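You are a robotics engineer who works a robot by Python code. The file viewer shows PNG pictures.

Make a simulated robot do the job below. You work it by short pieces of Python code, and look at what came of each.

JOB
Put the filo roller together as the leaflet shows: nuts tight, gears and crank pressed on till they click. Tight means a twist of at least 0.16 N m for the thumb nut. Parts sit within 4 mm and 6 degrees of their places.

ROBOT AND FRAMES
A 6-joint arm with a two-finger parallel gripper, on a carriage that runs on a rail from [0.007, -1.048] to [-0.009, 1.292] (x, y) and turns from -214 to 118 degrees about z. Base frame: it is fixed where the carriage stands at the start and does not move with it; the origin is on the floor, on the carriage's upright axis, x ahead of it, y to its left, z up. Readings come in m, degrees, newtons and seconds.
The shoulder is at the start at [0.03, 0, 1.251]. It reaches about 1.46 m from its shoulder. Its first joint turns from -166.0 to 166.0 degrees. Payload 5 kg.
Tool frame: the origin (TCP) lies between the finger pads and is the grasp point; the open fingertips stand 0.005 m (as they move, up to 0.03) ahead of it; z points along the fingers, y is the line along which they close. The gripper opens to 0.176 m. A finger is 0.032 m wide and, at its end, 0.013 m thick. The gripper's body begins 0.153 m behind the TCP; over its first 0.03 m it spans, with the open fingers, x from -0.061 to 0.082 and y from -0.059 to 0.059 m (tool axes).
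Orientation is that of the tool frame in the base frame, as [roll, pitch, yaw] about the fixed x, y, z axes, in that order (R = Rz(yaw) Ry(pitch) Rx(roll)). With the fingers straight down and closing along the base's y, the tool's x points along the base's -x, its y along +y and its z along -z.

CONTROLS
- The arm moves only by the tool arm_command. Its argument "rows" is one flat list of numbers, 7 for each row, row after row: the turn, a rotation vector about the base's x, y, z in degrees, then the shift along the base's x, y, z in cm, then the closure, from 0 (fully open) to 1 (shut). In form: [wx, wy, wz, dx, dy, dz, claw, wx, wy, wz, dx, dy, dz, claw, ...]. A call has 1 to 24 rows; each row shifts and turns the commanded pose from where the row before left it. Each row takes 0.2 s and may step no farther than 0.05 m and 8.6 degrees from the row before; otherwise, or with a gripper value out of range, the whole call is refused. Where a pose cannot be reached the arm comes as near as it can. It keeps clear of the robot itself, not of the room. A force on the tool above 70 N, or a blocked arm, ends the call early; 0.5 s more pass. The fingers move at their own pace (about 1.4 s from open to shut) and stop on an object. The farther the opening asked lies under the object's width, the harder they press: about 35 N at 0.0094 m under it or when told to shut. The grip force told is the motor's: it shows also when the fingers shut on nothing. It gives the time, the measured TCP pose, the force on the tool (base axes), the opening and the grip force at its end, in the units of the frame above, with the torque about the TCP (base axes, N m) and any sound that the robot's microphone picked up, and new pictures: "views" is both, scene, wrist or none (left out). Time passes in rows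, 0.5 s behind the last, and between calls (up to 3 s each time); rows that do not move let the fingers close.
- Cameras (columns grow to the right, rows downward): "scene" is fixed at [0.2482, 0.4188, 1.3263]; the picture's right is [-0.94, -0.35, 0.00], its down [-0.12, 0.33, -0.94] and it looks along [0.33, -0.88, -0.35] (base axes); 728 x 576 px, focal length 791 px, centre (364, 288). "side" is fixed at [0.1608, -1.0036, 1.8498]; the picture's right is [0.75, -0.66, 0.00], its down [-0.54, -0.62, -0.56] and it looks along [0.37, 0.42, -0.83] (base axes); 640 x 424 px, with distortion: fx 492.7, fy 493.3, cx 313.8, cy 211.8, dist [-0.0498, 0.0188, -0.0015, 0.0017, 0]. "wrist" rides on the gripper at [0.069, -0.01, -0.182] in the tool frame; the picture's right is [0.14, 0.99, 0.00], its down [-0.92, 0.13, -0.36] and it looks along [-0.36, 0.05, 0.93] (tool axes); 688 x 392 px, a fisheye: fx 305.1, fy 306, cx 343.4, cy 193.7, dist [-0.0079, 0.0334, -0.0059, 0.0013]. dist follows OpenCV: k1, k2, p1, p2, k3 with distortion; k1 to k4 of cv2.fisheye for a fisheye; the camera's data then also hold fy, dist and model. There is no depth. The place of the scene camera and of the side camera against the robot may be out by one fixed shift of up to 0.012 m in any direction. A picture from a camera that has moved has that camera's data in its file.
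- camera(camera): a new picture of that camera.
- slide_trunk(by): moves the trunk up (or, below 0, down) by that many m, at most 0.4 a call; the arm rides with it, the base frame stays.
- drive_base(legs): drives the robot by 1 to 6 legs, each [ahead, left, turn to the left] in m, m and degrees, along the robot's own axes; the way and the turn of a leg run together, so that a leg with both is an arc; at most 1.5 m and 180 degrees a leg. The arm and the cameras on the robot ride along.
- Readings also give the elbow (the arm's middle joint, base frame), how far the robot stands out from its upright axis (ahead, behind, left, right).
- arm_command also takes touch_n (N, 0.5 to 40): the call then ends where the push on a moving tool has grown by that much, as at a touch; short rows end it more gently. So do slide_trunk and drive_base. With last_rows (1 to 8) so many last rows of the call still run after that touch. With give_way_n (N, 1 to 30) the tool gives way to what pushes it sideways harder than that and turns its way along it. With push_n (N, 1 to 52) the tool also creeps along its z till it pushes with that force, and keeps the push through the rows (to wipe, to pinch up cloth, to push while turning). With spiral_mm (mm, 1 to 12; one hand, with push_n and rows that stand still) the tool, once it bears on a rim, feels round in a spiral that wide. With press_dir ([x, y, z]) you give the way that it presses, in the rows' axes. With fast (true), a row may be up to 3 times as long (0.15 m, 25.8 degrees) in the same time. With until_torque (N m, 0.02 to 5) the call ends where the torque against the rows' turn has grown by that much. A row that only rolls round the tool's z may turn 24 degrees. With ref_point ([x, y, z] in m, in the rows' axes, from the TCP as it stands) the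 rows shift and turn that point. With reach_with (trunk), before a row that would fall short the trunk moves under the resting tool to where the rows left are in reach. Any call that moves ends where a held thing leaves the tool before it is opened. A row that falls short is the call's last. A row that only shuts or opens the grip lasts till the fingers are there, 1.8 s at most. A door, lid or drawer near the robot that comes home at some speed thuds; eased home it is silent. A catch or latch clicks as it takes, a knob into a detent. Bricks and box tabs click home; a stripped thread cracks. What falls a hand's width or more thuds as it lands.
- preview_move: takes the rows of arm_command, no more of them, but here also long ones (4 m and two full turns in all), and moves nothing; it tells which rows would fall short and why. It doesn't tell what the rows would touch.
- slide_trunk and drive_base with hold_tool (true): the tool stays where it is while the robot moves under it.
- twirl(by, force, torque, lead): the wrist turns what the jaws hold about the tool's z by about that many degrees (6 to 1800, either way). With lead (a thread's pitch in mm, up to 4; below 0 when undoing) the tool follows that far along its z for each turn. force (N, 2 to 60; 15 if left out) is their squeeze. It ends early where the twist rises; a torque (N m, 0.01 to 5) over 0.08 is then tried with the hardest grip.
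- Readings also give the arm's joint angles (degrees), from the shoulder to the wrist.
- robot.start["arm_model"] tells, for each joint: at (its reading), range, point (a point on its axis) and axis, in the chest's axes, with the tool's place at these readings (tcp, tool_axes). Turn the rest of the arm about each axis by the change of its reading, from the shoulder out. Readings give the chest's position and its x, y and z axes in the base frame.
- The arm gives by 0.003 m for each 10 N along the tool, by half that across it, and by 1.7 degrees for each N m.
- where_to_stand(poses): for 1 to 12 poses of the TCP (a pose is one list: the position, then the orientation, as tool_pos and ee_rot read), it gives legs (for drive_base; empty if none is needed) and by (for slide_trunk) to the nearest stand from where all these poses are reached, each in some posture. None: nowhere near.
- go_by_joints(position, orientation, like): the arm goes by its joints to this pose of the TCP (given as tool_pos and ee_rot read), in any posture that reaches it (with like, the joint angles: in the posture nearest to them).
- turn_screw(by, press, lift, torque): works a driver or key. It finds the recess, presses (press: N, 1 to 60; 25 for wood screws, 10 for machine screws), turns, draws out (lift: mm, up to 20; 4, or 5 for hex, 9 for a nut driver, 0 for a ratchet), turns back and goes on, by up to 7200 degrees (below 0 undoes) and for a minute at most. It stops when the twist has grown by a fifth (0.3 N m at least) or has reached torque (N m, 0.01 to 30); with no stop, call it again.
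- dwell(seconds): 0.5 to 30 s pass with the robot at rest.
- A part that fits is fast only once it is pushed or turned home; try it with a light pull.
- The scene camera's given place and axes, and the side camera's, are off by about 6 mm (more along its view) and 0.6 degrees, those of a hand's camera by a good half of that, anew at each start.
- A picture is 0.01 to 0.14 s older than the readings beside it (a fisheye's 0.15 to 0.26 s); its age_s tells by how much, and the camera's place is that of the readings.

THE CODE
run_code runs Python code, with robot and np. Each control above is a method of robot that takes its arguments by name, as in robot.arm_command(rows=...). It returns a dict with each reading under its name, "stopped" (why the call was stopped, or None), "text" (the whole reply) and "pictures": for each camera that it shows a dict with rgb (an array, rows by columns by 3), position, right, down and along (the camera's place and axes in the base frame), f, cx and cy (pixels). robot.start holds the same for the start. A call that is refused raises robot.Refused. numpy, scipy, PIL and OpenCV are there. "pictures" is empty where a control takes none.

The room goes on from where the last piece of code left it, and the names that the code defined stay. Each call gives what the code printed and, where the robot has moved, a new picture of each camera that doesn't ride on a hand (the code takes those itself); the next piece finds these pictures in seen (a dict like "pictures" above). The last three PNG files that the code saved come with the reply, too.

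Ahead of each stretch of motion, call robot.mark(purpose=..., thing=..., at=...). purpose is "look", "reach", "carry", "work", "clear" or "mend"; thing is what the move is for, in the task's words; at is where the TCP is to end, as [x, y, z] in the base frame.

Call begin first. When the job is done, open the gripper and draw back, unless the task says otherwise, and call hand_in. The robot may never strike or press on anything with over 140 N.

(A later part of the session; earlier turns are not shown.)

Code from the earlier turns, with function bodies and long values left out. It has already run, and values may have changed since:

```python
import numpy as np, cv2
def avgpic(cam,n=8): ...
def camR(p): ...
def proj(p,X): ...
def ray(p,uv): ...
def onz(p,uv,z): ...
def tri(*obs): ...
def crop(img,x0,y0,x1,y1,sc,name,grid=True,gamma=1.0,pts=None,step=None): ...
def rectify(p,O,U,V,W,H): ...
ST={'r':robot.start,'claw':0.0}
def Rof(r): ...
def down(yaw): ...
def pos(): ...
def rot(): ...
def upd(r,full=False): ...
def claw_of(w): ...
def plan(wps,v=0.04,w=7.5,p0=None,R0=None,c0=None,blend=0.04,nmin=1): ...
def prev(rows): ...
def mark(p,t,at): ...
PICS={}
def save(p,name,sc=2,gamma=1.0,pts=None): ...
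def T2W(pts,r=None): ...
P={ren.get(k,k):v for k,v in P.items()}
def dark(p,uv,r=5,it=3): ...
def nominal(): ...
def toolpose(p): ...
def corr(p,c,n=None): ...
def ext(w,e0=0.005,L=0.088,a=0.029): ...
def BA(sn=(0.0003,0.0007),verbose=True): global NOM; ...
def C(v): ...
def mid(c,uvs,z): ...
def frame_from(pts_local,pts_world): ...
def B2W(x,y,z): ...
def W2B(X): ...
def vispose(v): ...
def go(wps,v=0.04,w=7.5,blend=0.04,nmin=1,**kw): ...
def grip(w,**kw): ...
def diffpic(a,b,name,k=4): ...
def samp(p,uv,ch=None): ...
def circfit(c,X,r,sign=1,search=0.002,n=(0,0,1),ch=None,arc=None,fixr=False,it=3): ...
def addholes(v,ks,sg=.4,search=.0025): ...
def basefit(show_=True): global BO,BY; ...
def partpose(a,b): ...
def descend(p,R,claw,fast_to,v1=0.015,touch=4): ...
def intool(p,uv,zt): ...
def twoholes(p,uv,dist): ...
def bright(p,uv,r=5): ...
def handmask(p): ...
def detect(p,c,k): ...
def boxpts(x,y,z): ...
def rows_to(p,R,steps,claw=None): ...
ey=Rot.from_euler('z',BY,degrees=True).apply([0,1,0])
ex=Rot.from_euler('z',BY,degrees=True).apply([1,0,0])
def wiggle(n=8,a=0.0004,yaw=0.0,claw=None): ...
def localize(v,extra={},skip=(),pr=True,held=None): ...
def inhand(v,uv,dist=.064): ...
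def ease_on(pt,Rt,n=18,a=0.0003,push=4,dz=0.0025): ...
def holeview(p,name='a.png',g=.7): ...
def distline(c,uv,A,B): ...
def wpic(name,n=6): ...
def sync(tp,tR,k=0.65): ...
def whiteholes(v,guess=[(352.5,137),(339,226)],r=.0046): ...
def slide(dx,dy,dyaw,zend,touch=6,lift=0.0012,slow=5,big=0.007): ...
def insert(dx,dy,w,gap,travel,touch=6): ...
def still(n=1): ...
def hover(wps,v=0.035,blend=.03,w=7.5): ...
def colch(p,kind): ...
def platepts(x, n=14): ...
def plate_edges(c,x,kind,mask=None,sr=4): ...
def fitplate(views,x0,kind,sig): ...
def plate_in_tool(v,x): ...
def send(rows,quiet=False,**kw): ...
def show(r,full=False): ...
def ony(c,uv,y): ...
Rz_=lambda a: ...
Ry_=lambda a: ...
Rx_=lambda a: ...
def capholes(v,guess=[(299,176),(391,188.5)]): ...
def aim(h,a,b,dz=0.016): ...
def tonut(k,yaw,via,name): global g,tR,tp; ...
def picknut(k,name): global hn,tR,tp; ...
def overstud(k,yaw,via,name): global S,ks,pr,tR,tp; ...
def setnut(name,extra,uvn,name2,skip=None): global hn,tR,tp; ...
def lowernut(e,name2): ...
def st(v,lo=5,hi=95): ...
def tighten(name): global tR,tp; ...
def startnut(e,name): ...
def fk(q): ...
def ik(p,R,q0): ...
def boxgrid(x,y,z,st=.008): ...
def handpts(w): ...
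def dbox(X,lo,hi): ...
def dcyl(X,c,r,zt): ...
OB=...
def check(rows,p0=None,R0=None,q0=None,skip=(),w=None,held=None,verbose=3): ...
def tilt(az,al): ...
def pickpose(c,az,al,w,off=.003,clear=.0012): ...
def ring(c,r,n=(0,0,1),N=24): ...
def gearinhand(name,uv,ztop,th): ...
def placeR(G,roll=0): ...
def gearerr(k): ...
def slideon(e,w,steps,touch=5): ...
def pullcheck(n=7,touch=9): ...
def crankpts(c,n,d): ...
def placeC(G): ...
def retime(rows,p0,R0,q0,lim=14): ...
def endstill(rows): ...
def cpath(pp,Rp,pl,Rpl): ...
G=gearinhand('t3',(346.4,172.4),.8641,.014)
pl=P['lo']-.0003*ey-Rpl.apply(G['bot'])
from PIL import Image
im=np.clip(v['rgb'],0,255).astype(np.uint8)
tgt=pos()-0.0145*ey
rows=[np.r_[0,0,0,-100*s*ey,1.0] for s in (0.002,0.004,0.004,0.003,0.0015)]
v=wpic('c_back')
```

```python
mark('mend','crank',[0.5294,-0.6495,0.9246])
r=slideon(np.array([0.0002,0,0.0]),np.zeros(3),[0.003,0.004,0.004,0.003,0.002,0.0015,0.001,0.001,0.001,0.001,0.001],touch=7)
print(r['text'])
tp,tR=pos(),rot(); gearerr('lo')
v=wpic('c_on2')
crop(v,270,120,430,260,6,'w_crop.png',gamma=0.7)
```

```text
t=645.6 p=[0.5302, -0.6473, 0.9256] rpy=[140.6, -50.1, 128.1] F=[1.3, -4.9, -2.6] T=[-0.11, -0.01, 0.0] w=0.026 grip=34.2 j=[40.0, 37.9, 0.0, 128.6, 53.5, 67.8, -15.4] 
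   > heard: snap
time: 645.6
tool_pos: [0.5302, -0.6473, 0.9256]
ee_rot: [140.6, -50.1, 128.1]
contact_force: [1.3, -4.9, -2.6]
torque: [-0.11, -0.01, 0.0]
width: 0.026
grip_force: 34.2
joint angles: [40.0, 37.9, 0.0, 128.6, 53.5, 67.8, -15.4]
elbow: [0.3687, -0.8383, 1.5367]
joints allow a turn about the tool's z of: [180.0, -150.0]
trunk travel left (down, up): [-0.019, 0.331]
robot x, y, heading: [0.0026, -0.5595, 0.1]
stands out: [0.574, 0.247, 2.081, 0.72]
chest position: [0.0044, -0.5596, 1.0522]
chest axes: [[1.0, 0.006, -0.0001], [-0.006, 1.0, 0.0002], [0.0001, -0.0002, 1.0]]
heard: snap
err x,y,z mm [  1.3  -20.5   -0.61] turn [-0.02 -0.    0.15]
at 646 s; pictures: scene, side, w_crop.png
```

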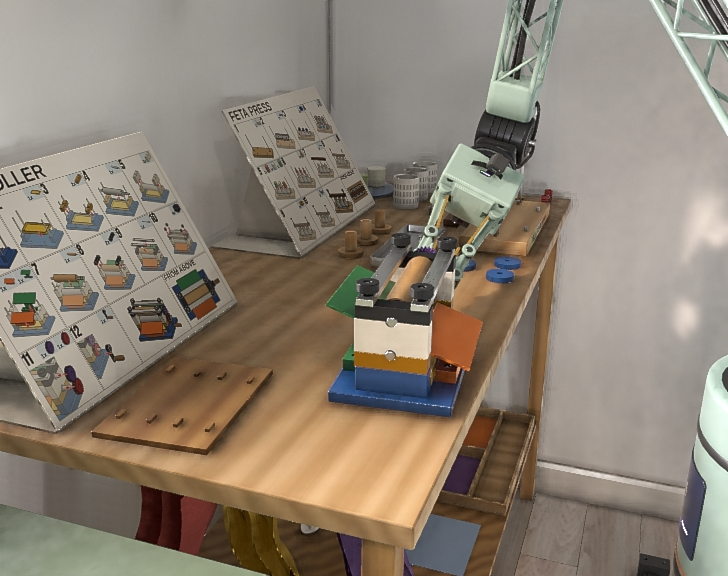

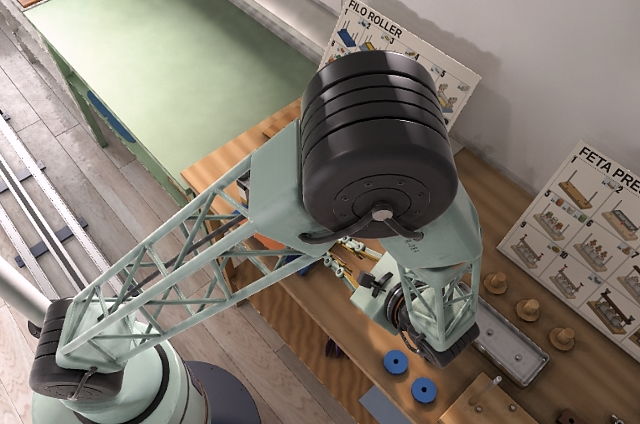

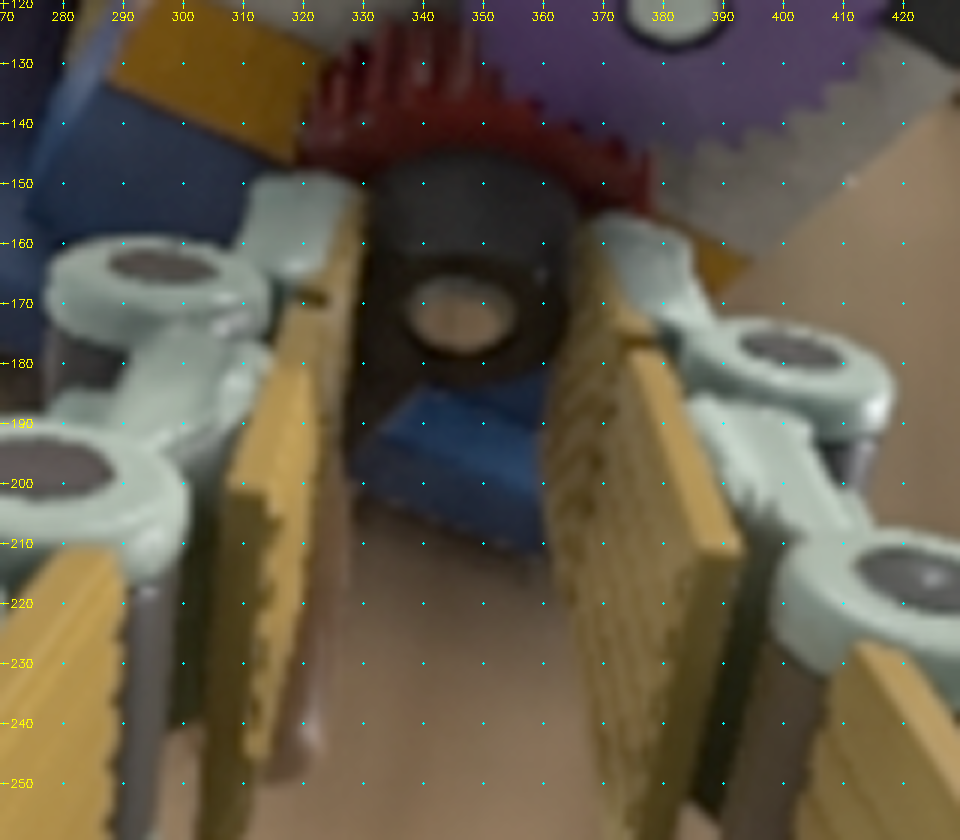

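```python
mark('work','crank',pos()-0.0055*ey)
p0=pos()
r=send([np.r_[0,0,0,-0.11*ey,1.0]]*5+still(2))
print(r['text']); print('moved',1000*(pos()-p0)@ey)
v=wpic('c_pull2')
crop(v,270,120,430,260,6,'w_crop.png',gamma=0.7)
```

```text
t=647.1 p=[0.5308, -0.6498, 0.9252] rpy=[140.6, -50.2, 128.3] F=[-0.2, 3.9, -1.6] T=[0.05, -0.02, 0.01] w=0.026 grip=34.4 j=[40.2, 38.1, 0.0, 128.2, 53.3, 68.1, -15.3] 
   > mean force: [-0.29, 4.34, -0.98]
time: 647.1
tool_pos: [0.5308, -0.6498, 0.9252]
ee_rot: [140.6, -50.2, 128.3]
contact_force: [-0.2, 3.9, -1.6]
mean force: [-0.29, 4.34, -0.98]
torque: [0.05, -0.02, 0.01]
width: 0.026
grip_force: 34.4
joint angles: [40.2, 38.1, 0.0, 128.2, 53.3, 68.1, -15.3]
elbow: [0.369, -0.8388, 1.5349]
joints allow a turn about the tool's z of: [180.0, -150.0]
trunk travel left (down, up): [-0.019, 0.331]
robot x, y, heading: [0.0026, -0.5595, 0.2]
stands out: [0.575, 0.247, 2.08, 0.72]
chest position: [0.0043, -0.5592, 1.0522]
chest axes: [[1.0, 0.0062, 0.0], [-0.0062, 1.0, -0.0001], [0.0, 0.0001, 1.0]]
moved -2.5495270470254345
at 647 s; pictures: scene, side, w_crop.png
```

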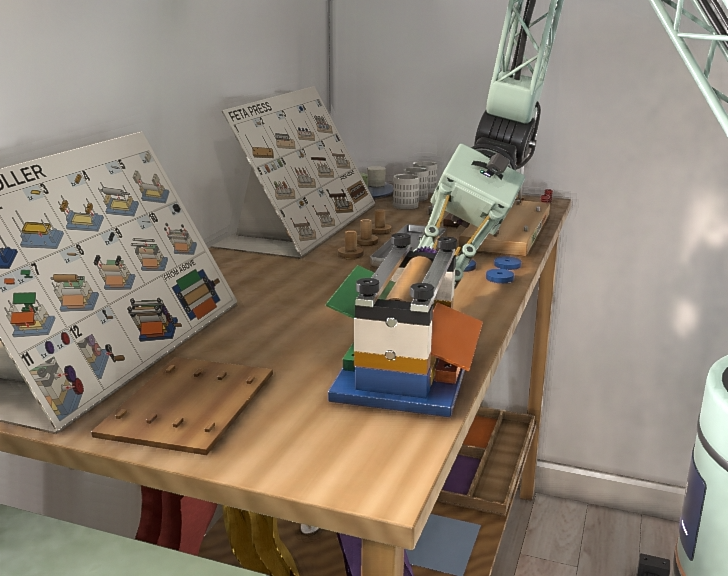

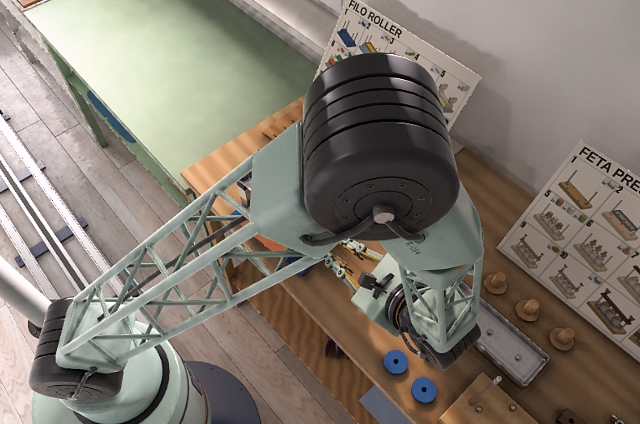

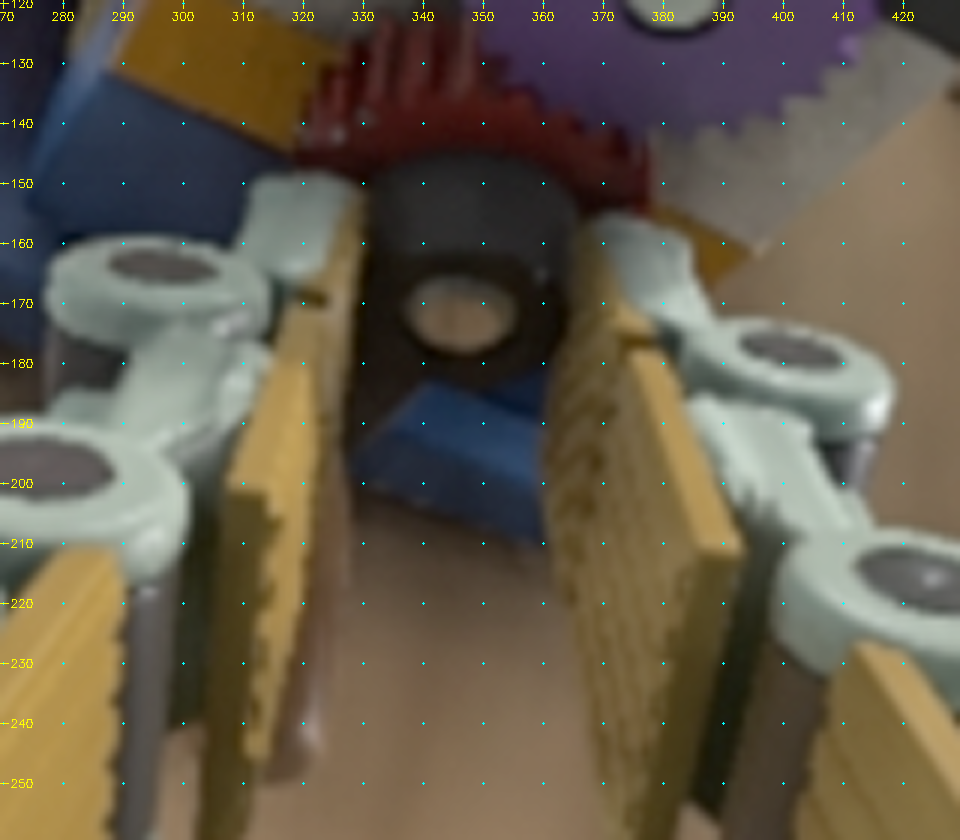

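```python
ST['p']=pos(); ST['R']=rot()
Rm=rot().as_matrix(); tx,ty,tz=Rm.T
print(list(OB.keys()))
cw=claw_of(0.042)
p1=pos()+0.002*ey
d=0.65*tx-0.76*tz; d/=np.linalg.norm(d); print(d)
p2=p1+0.045*d
p3=p2+np.array([-0.03,0.0,0.11])
rowsA=np.array([np.r_[0,0,0,0.25*ey,1.0],np.r_[0,0,0,0,0,0,cw]])
rowsB=plan([(p2,None,cw),(p3,None,claw_of(0.08))],v=0.03,p0=p1,R0=rot(),c0=cw,blend=0.02)
print(rowsB.round(2))
check(rowsB,p0=p1,skip=())
print(robot.preview_move(rows=[float(x) for x in rowsB.ravel()])['text'])
```

```text
['core', 'chutes', 'plate', 'loshaft', 'upshaft', 'rod1', 'rod2', 'feta', 'gtray', 'plunger', 'discs', 'leaf', 'table', 'upgear', 'logear']
[-0.3568 -0.3265  0.8753]
[[ 0.    0.    0.   -0.43 -0.4   1.06  0.76]
 [ 0.    0.    0.   -0.94 -0.8   2.38  0.76]
 [ 0.    0.    0.   -0.79 -0.27  2.53  0.72]
 [ 0.    0.    0.   -0.71  0.    2.6   0.67]
 [ 0.    0.    0.   -0.71  0.    2.6   0.62]
 [ 0.    0.    0.   -0.71  0.    2.6   0.57]
 [ 0.    0.    0.   -0.32  0.    1.17  0.55]]
close: {'fing-upgear': (0, 0), 'fing-logear': (1, 0), 'fing-upshaft': (7, 1), 'fing-loshaft': (12, 0), 'fing-core': (14, 0)}
7 rows; max joint step [1. 3. 0. 0. 2. 2. 2.] min [ 40.  23.   0. 128.  46.  68. -15.] max [ 44.  38.   0. 129.  53.  79.  -4.] end [ 44.  23.   0. 128.  46.  79.  -4.]
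every row is in reach
at 647 s; pictures: scene, side
```

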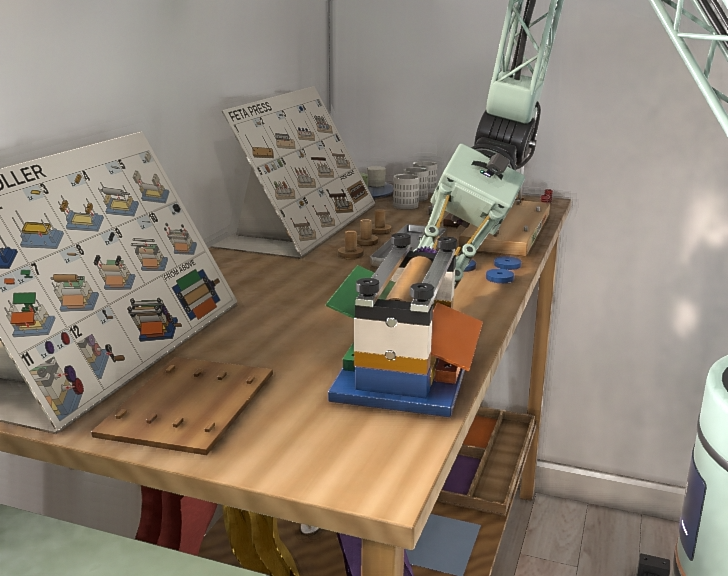

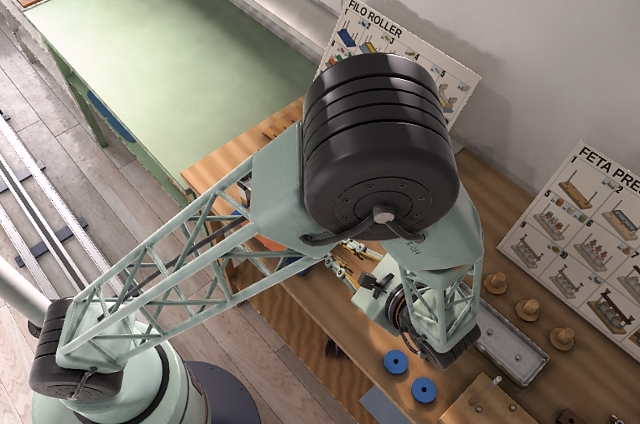

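```python
cw=claw_of(0.038)
p2=p1-0.028*tz+0.004*tx
p3=p2+np.array([-0.02,-0.01,0.05])
p4=p3+np.array([-0.025,0.0,0.075])
rowsB=plan([(p2,None,cw),(p3,None,claw_of(0.05)),(p4,None,claw_of(0.09))],v=0.025,p0=p1,R0=rot(),c0=cw,blend=0.02)
print(rowsB.round(2))
check(np.array([np.r_[0,0,0,0,0,0,cw]]),p0=p1)
check(rowsB,p0=p1,skip=())
print(robot.preview_move(rows=[float(x) for x in rowsB.ravel()])['text'])
```

```text
[[ 0.    0.    0.   -0.2  -0.82  0.63  0.78]
 [ 0.    0.    0.   -0.56 -1.41  1.63  0.78]
 [ 0.    0.    0.   -0.84 -0.5   2.11  0.75]
 [ 0.    0.    0.   -0.84 -0.36  2.16  0.72]
 [ 0.    0.    0.   -0.77 -0.11  2.21  0.65]
 [ 0.    0.    0.   -0.74  0.    2.23  0.59]
 [ 0.    0.    0.   -0.74  0.    2.23  0.52]
 [ 0.    0.    0.   -0.33  0.    1.    0.49]]
close: {'fing-logear': (-4, 0), 'fing-upgear': (4, 0), 'fing-loshaft': (10, 0), 'fing-core': (11, 0), 'fing-upshaft': (20, 0), 'fing-plate': (28, 0), 'body-rod1': (34, 0)}
1 rows; max joint step [0. 0. 0. 0. 0. 0. 0.] min [ 40.  38.   0. 128.  53.  68. -15.] max [ 40.  38.   0. 129.  54.  68. -15.] end [ 40.  38.   0. 129.  54.  68. -15.]
close: {'fing-logear': (4, 0), 'fing-upgear': (4, 0), 'fing-loshaft': (10, 0), 'fing-upshaft': (18, 1), 'fing-core': (19, 0), 'arm-rod1': (31, 1), 'body-rod1': (34, 0)}
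8 rows; max joint step [1. 2. 0. 1. 2. 2. 2.] min [ 40.  24.   0. 127.  45.  68. -15.] max [ 46.  38.   0. 128.  53.  79.  -5.] end [ 46.  24.   0. 127.  45.  79.  -5.]
every row is in reach
at 647 s; pictures: scene, side
```

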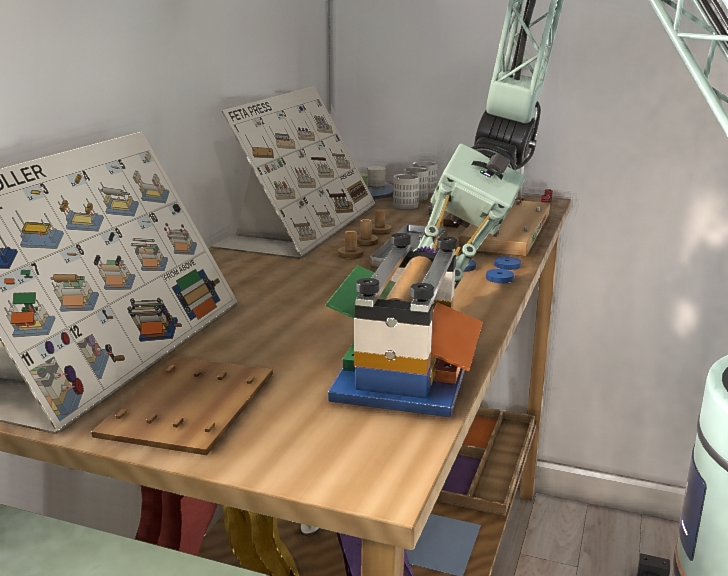

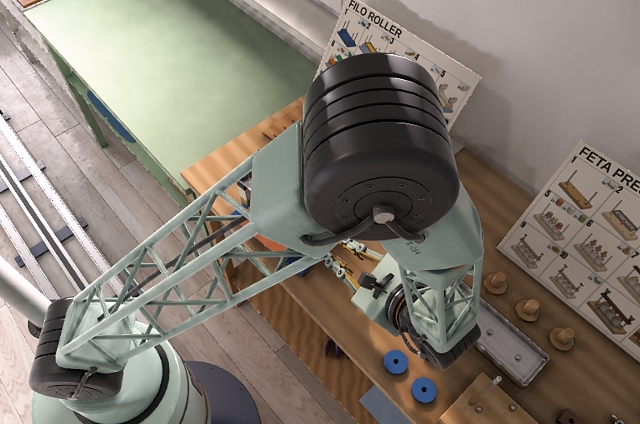

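```python
mark('clear','crank',p4)
r=send(np.array([np.r_[0,0,0,0.2*ey,1.0],np.r_[0,0,0,0,0,0,cw],np.r_[0,0,0,0,0,0,cw]]))
print(r['text'][:260])
if not r['stopped'] and r['width']>0.033 and np.linalg.norm(r['contact_force'])<4:
    r=send(rowsB)
    print(r['text'])
v=wpic('c_out')
save(v,'w_full.png',sc=2,gamma=0.8)
```

```text
t=648.0 p=[0.5304, -0.6503, 0.9235] rpy=[140.6, -50.2, 128.3] F=[0.4, -0.7, 0.0] T=[-0.02, 0.01, 0.0] w=0.0375 grip=0.0 j=[40.2, 38.1, 0.0, 128.4, 53.4, 68.0, -15.3] 
   > mean force: [-0.25, 0.41, 0.12]
time: 648.0
tool_pos: [0.5304, -0.6503, 0.9235]
ee_rot: [140.6, -50.2, 128.3]
contact_force: [0.4, -0.7, 0.0]
mean force: [-0.25, 0.41, 0.12]
torque: [-0.02, 0.01, 0.0]
width: 0.0375
grip_force: 0.0
joint angles: [40.2, 38.1, 0.0, 128.4, 53.4, 68.0, -15.3]
elb
t=650.2 p=[0.4808, -0.6815, 1.0672] rpy=[141.4, -49.9, 127.4] F=[-0.2, 0.2, -0.1] T=[0.03, -0.03, 0.0] w=0.0895 grip=0.0 j=[45.7, 24.2, 0.0, 127.1, 45.1, 78.7, -4.6] 
time: 650.2
tool_pos: [0.4808, -0.6815, 1.0672]
ee_rot: [141.4, -49.9, 127.4]
contact_force: [-0.2, 0.2, -0.1]
torque: [0.03, -0.03, 0.0]
width: 0.0895
grip_force: 0.0
joint angles: [45.7, 24.2, 0.0, 127.1, 45.1, 78.7, -4.6]
elbow: [0.2512, -0.7736, 1.6261]
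joints allow a turn about the tool's z of: [170.0, -160.0]
trunk travel left (down, up): [-0.019, 0.331]
robot x, y, heading: [0.0026, -0.5595, 0.1]
stands out: [0.543, 0.247, 2.08, 0.72]
chest position: [0.0042, -0.5595, 1.0521]
chest axes: [[1.0, 0.0061, 0.0001], [-0.0061, 1.0, 0.0], [-0.0001, 0.0, 1.0]]
at 650 s; pictures: scene, side, w_full.png
```

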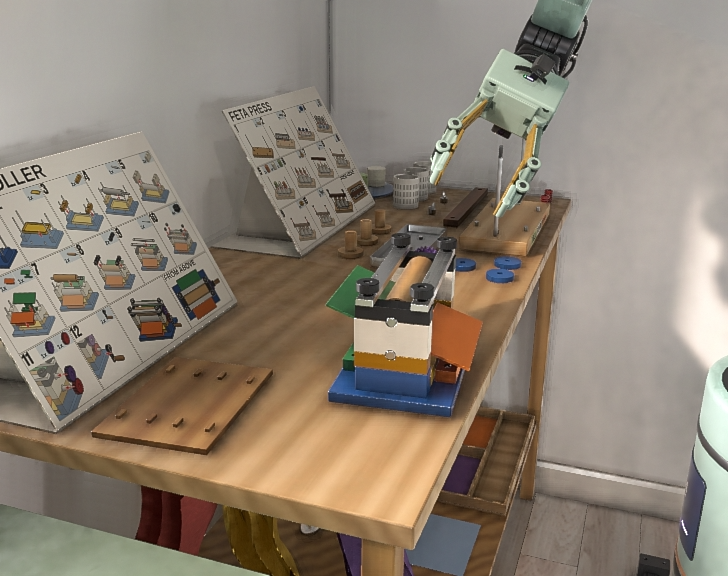

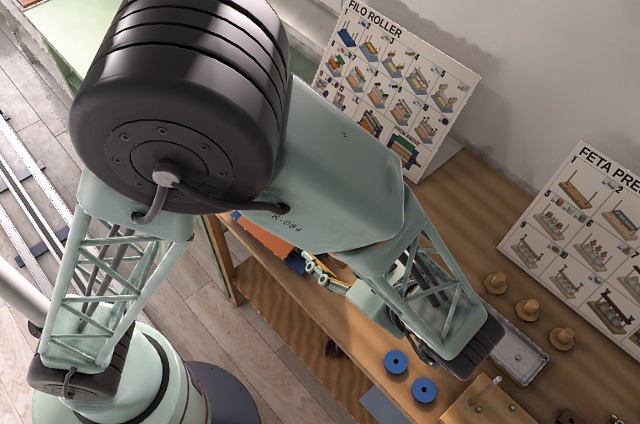

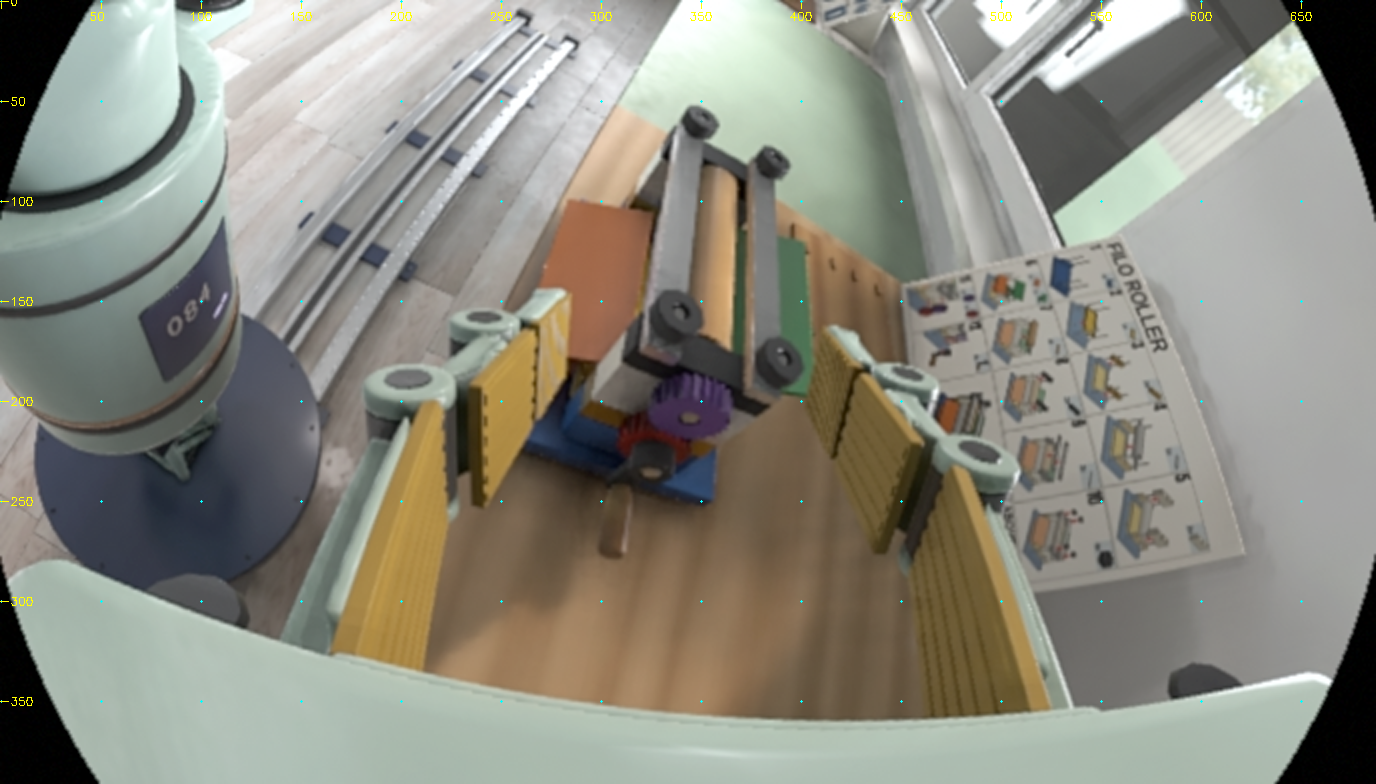

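```python
s=avgpic('scene',8)
crop(s,20,230,240,430,5,'s_leaf.png',grid=False,gamma=0.85)
crop(s,310,215,500,425,5,'s_roller.png',grid=False,gamma=0.85)
crop(PICS['c_out'],260,40,420,290,5,'w_roller.png',grid=False,gamma=0.75)
print([k for k in PICS.keys()][-60:])
```

```text
['h5', 'h6', 'h7', 'i1', 'i2', 'i3', 'i4', 'i5', 'i6', 'i7', 'i8', 'n1', 'n2', 'n3', 'n4', 'n5', 'o1', 'o2', 'o3', 'o4', 'o5', 'o6', 'o7', 'p1', 'p2', 'p3', 'p4', 'p5', 'p6', 'q1', 'q2', 'q3', 'q4', 'q5', 'r1', 'r2', 'r3', 'r4', 'r5', 'r6', 'r7', 'r8', 's1', 's3', 's4', 's5', 's6', 's7', 't1', 't2', 't3', 't4', 't5', 't6', 't7', 'c_now', 'c_back', 'c_on2', 'c_pull2', 'c_out']
at 650 s; pictures: s_leaf.png, s_roller.png, w_roller.png
```

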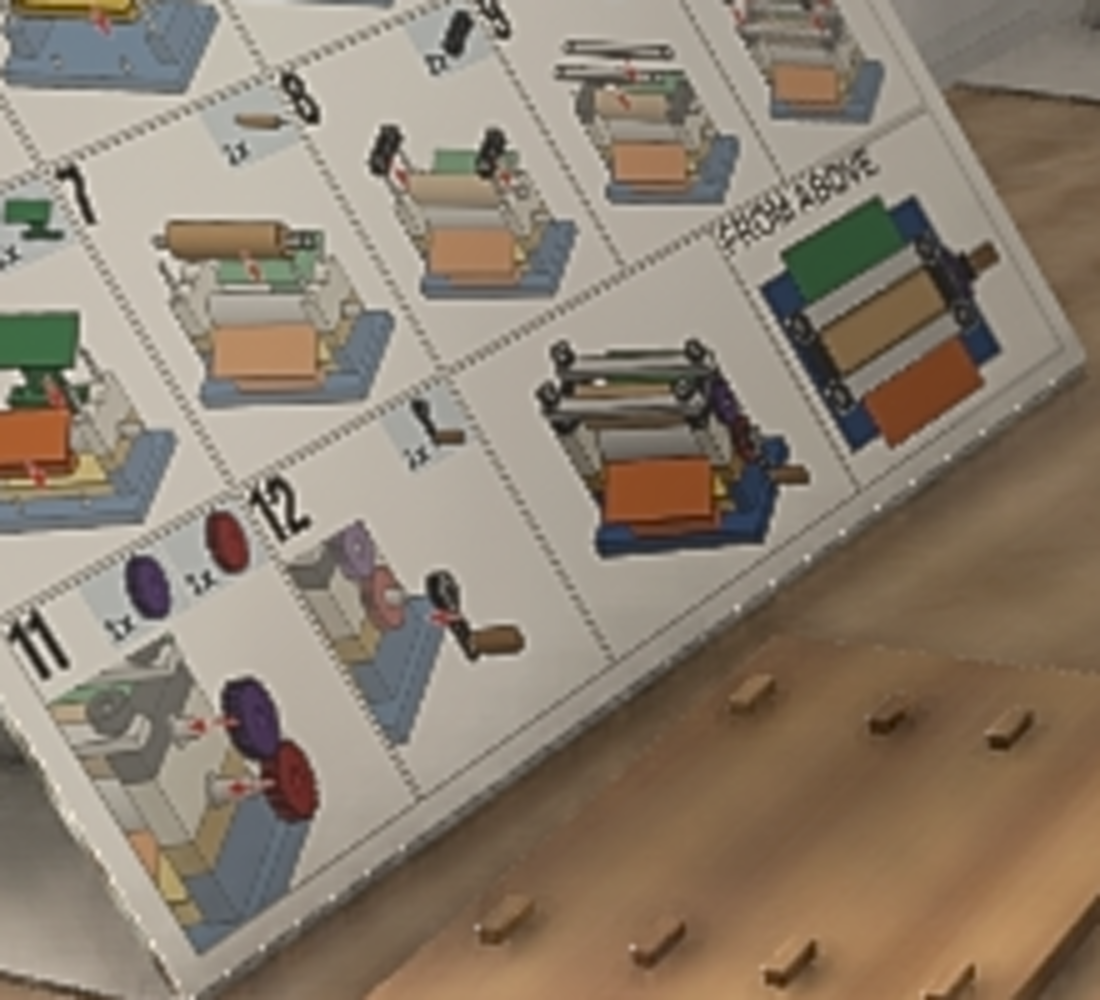

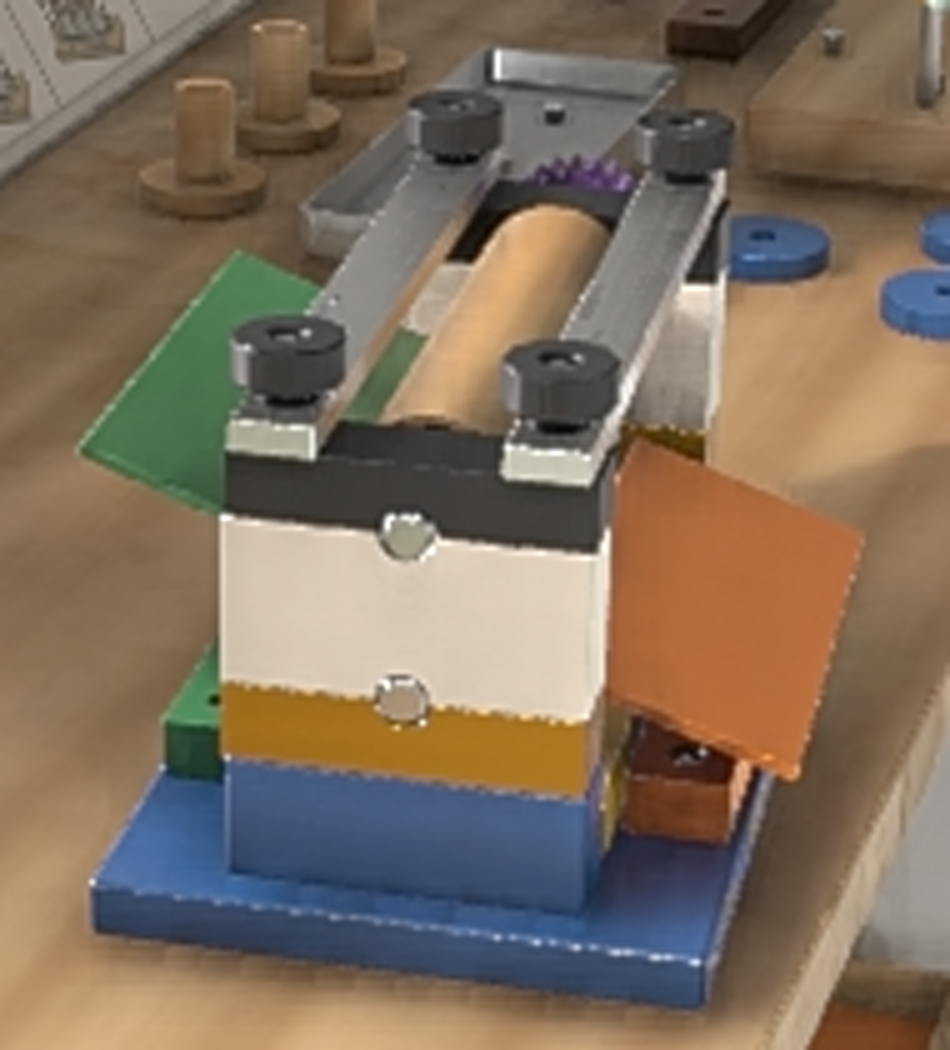

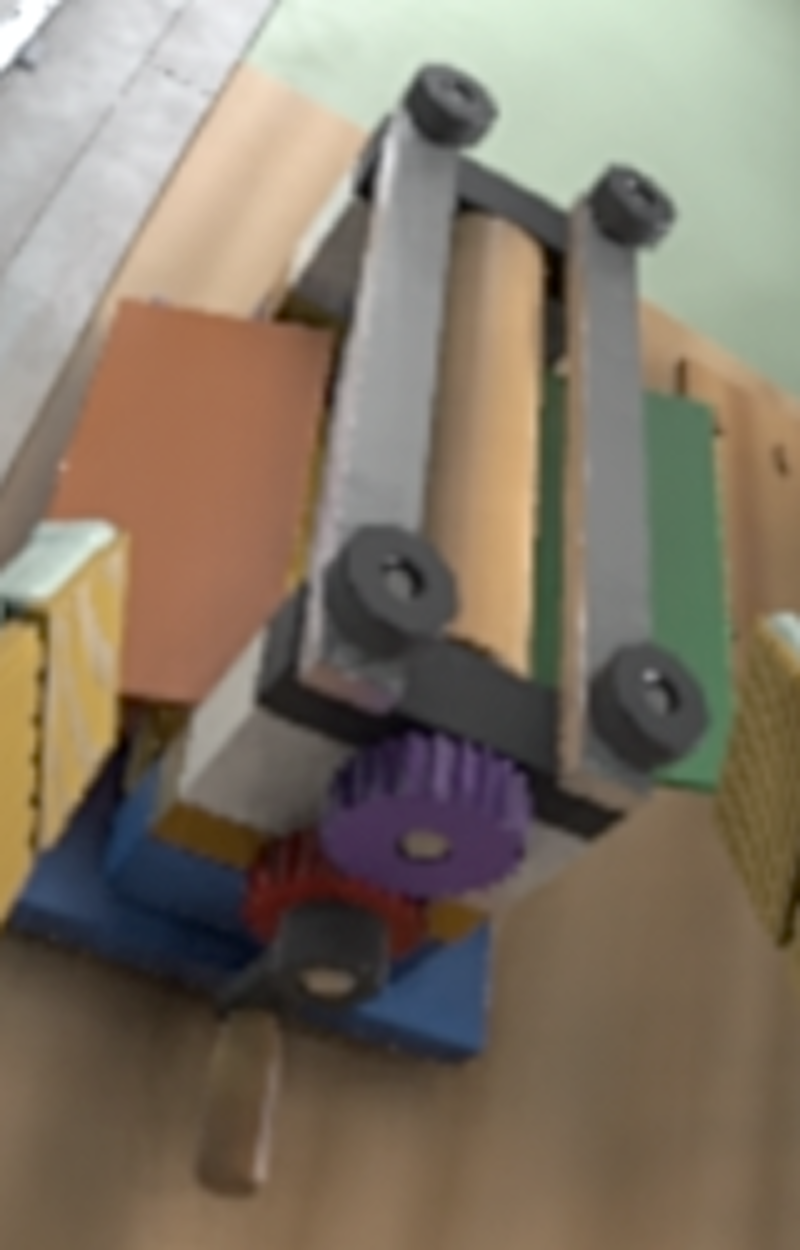

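Request:
hand_in()

```text
Handed in.
```

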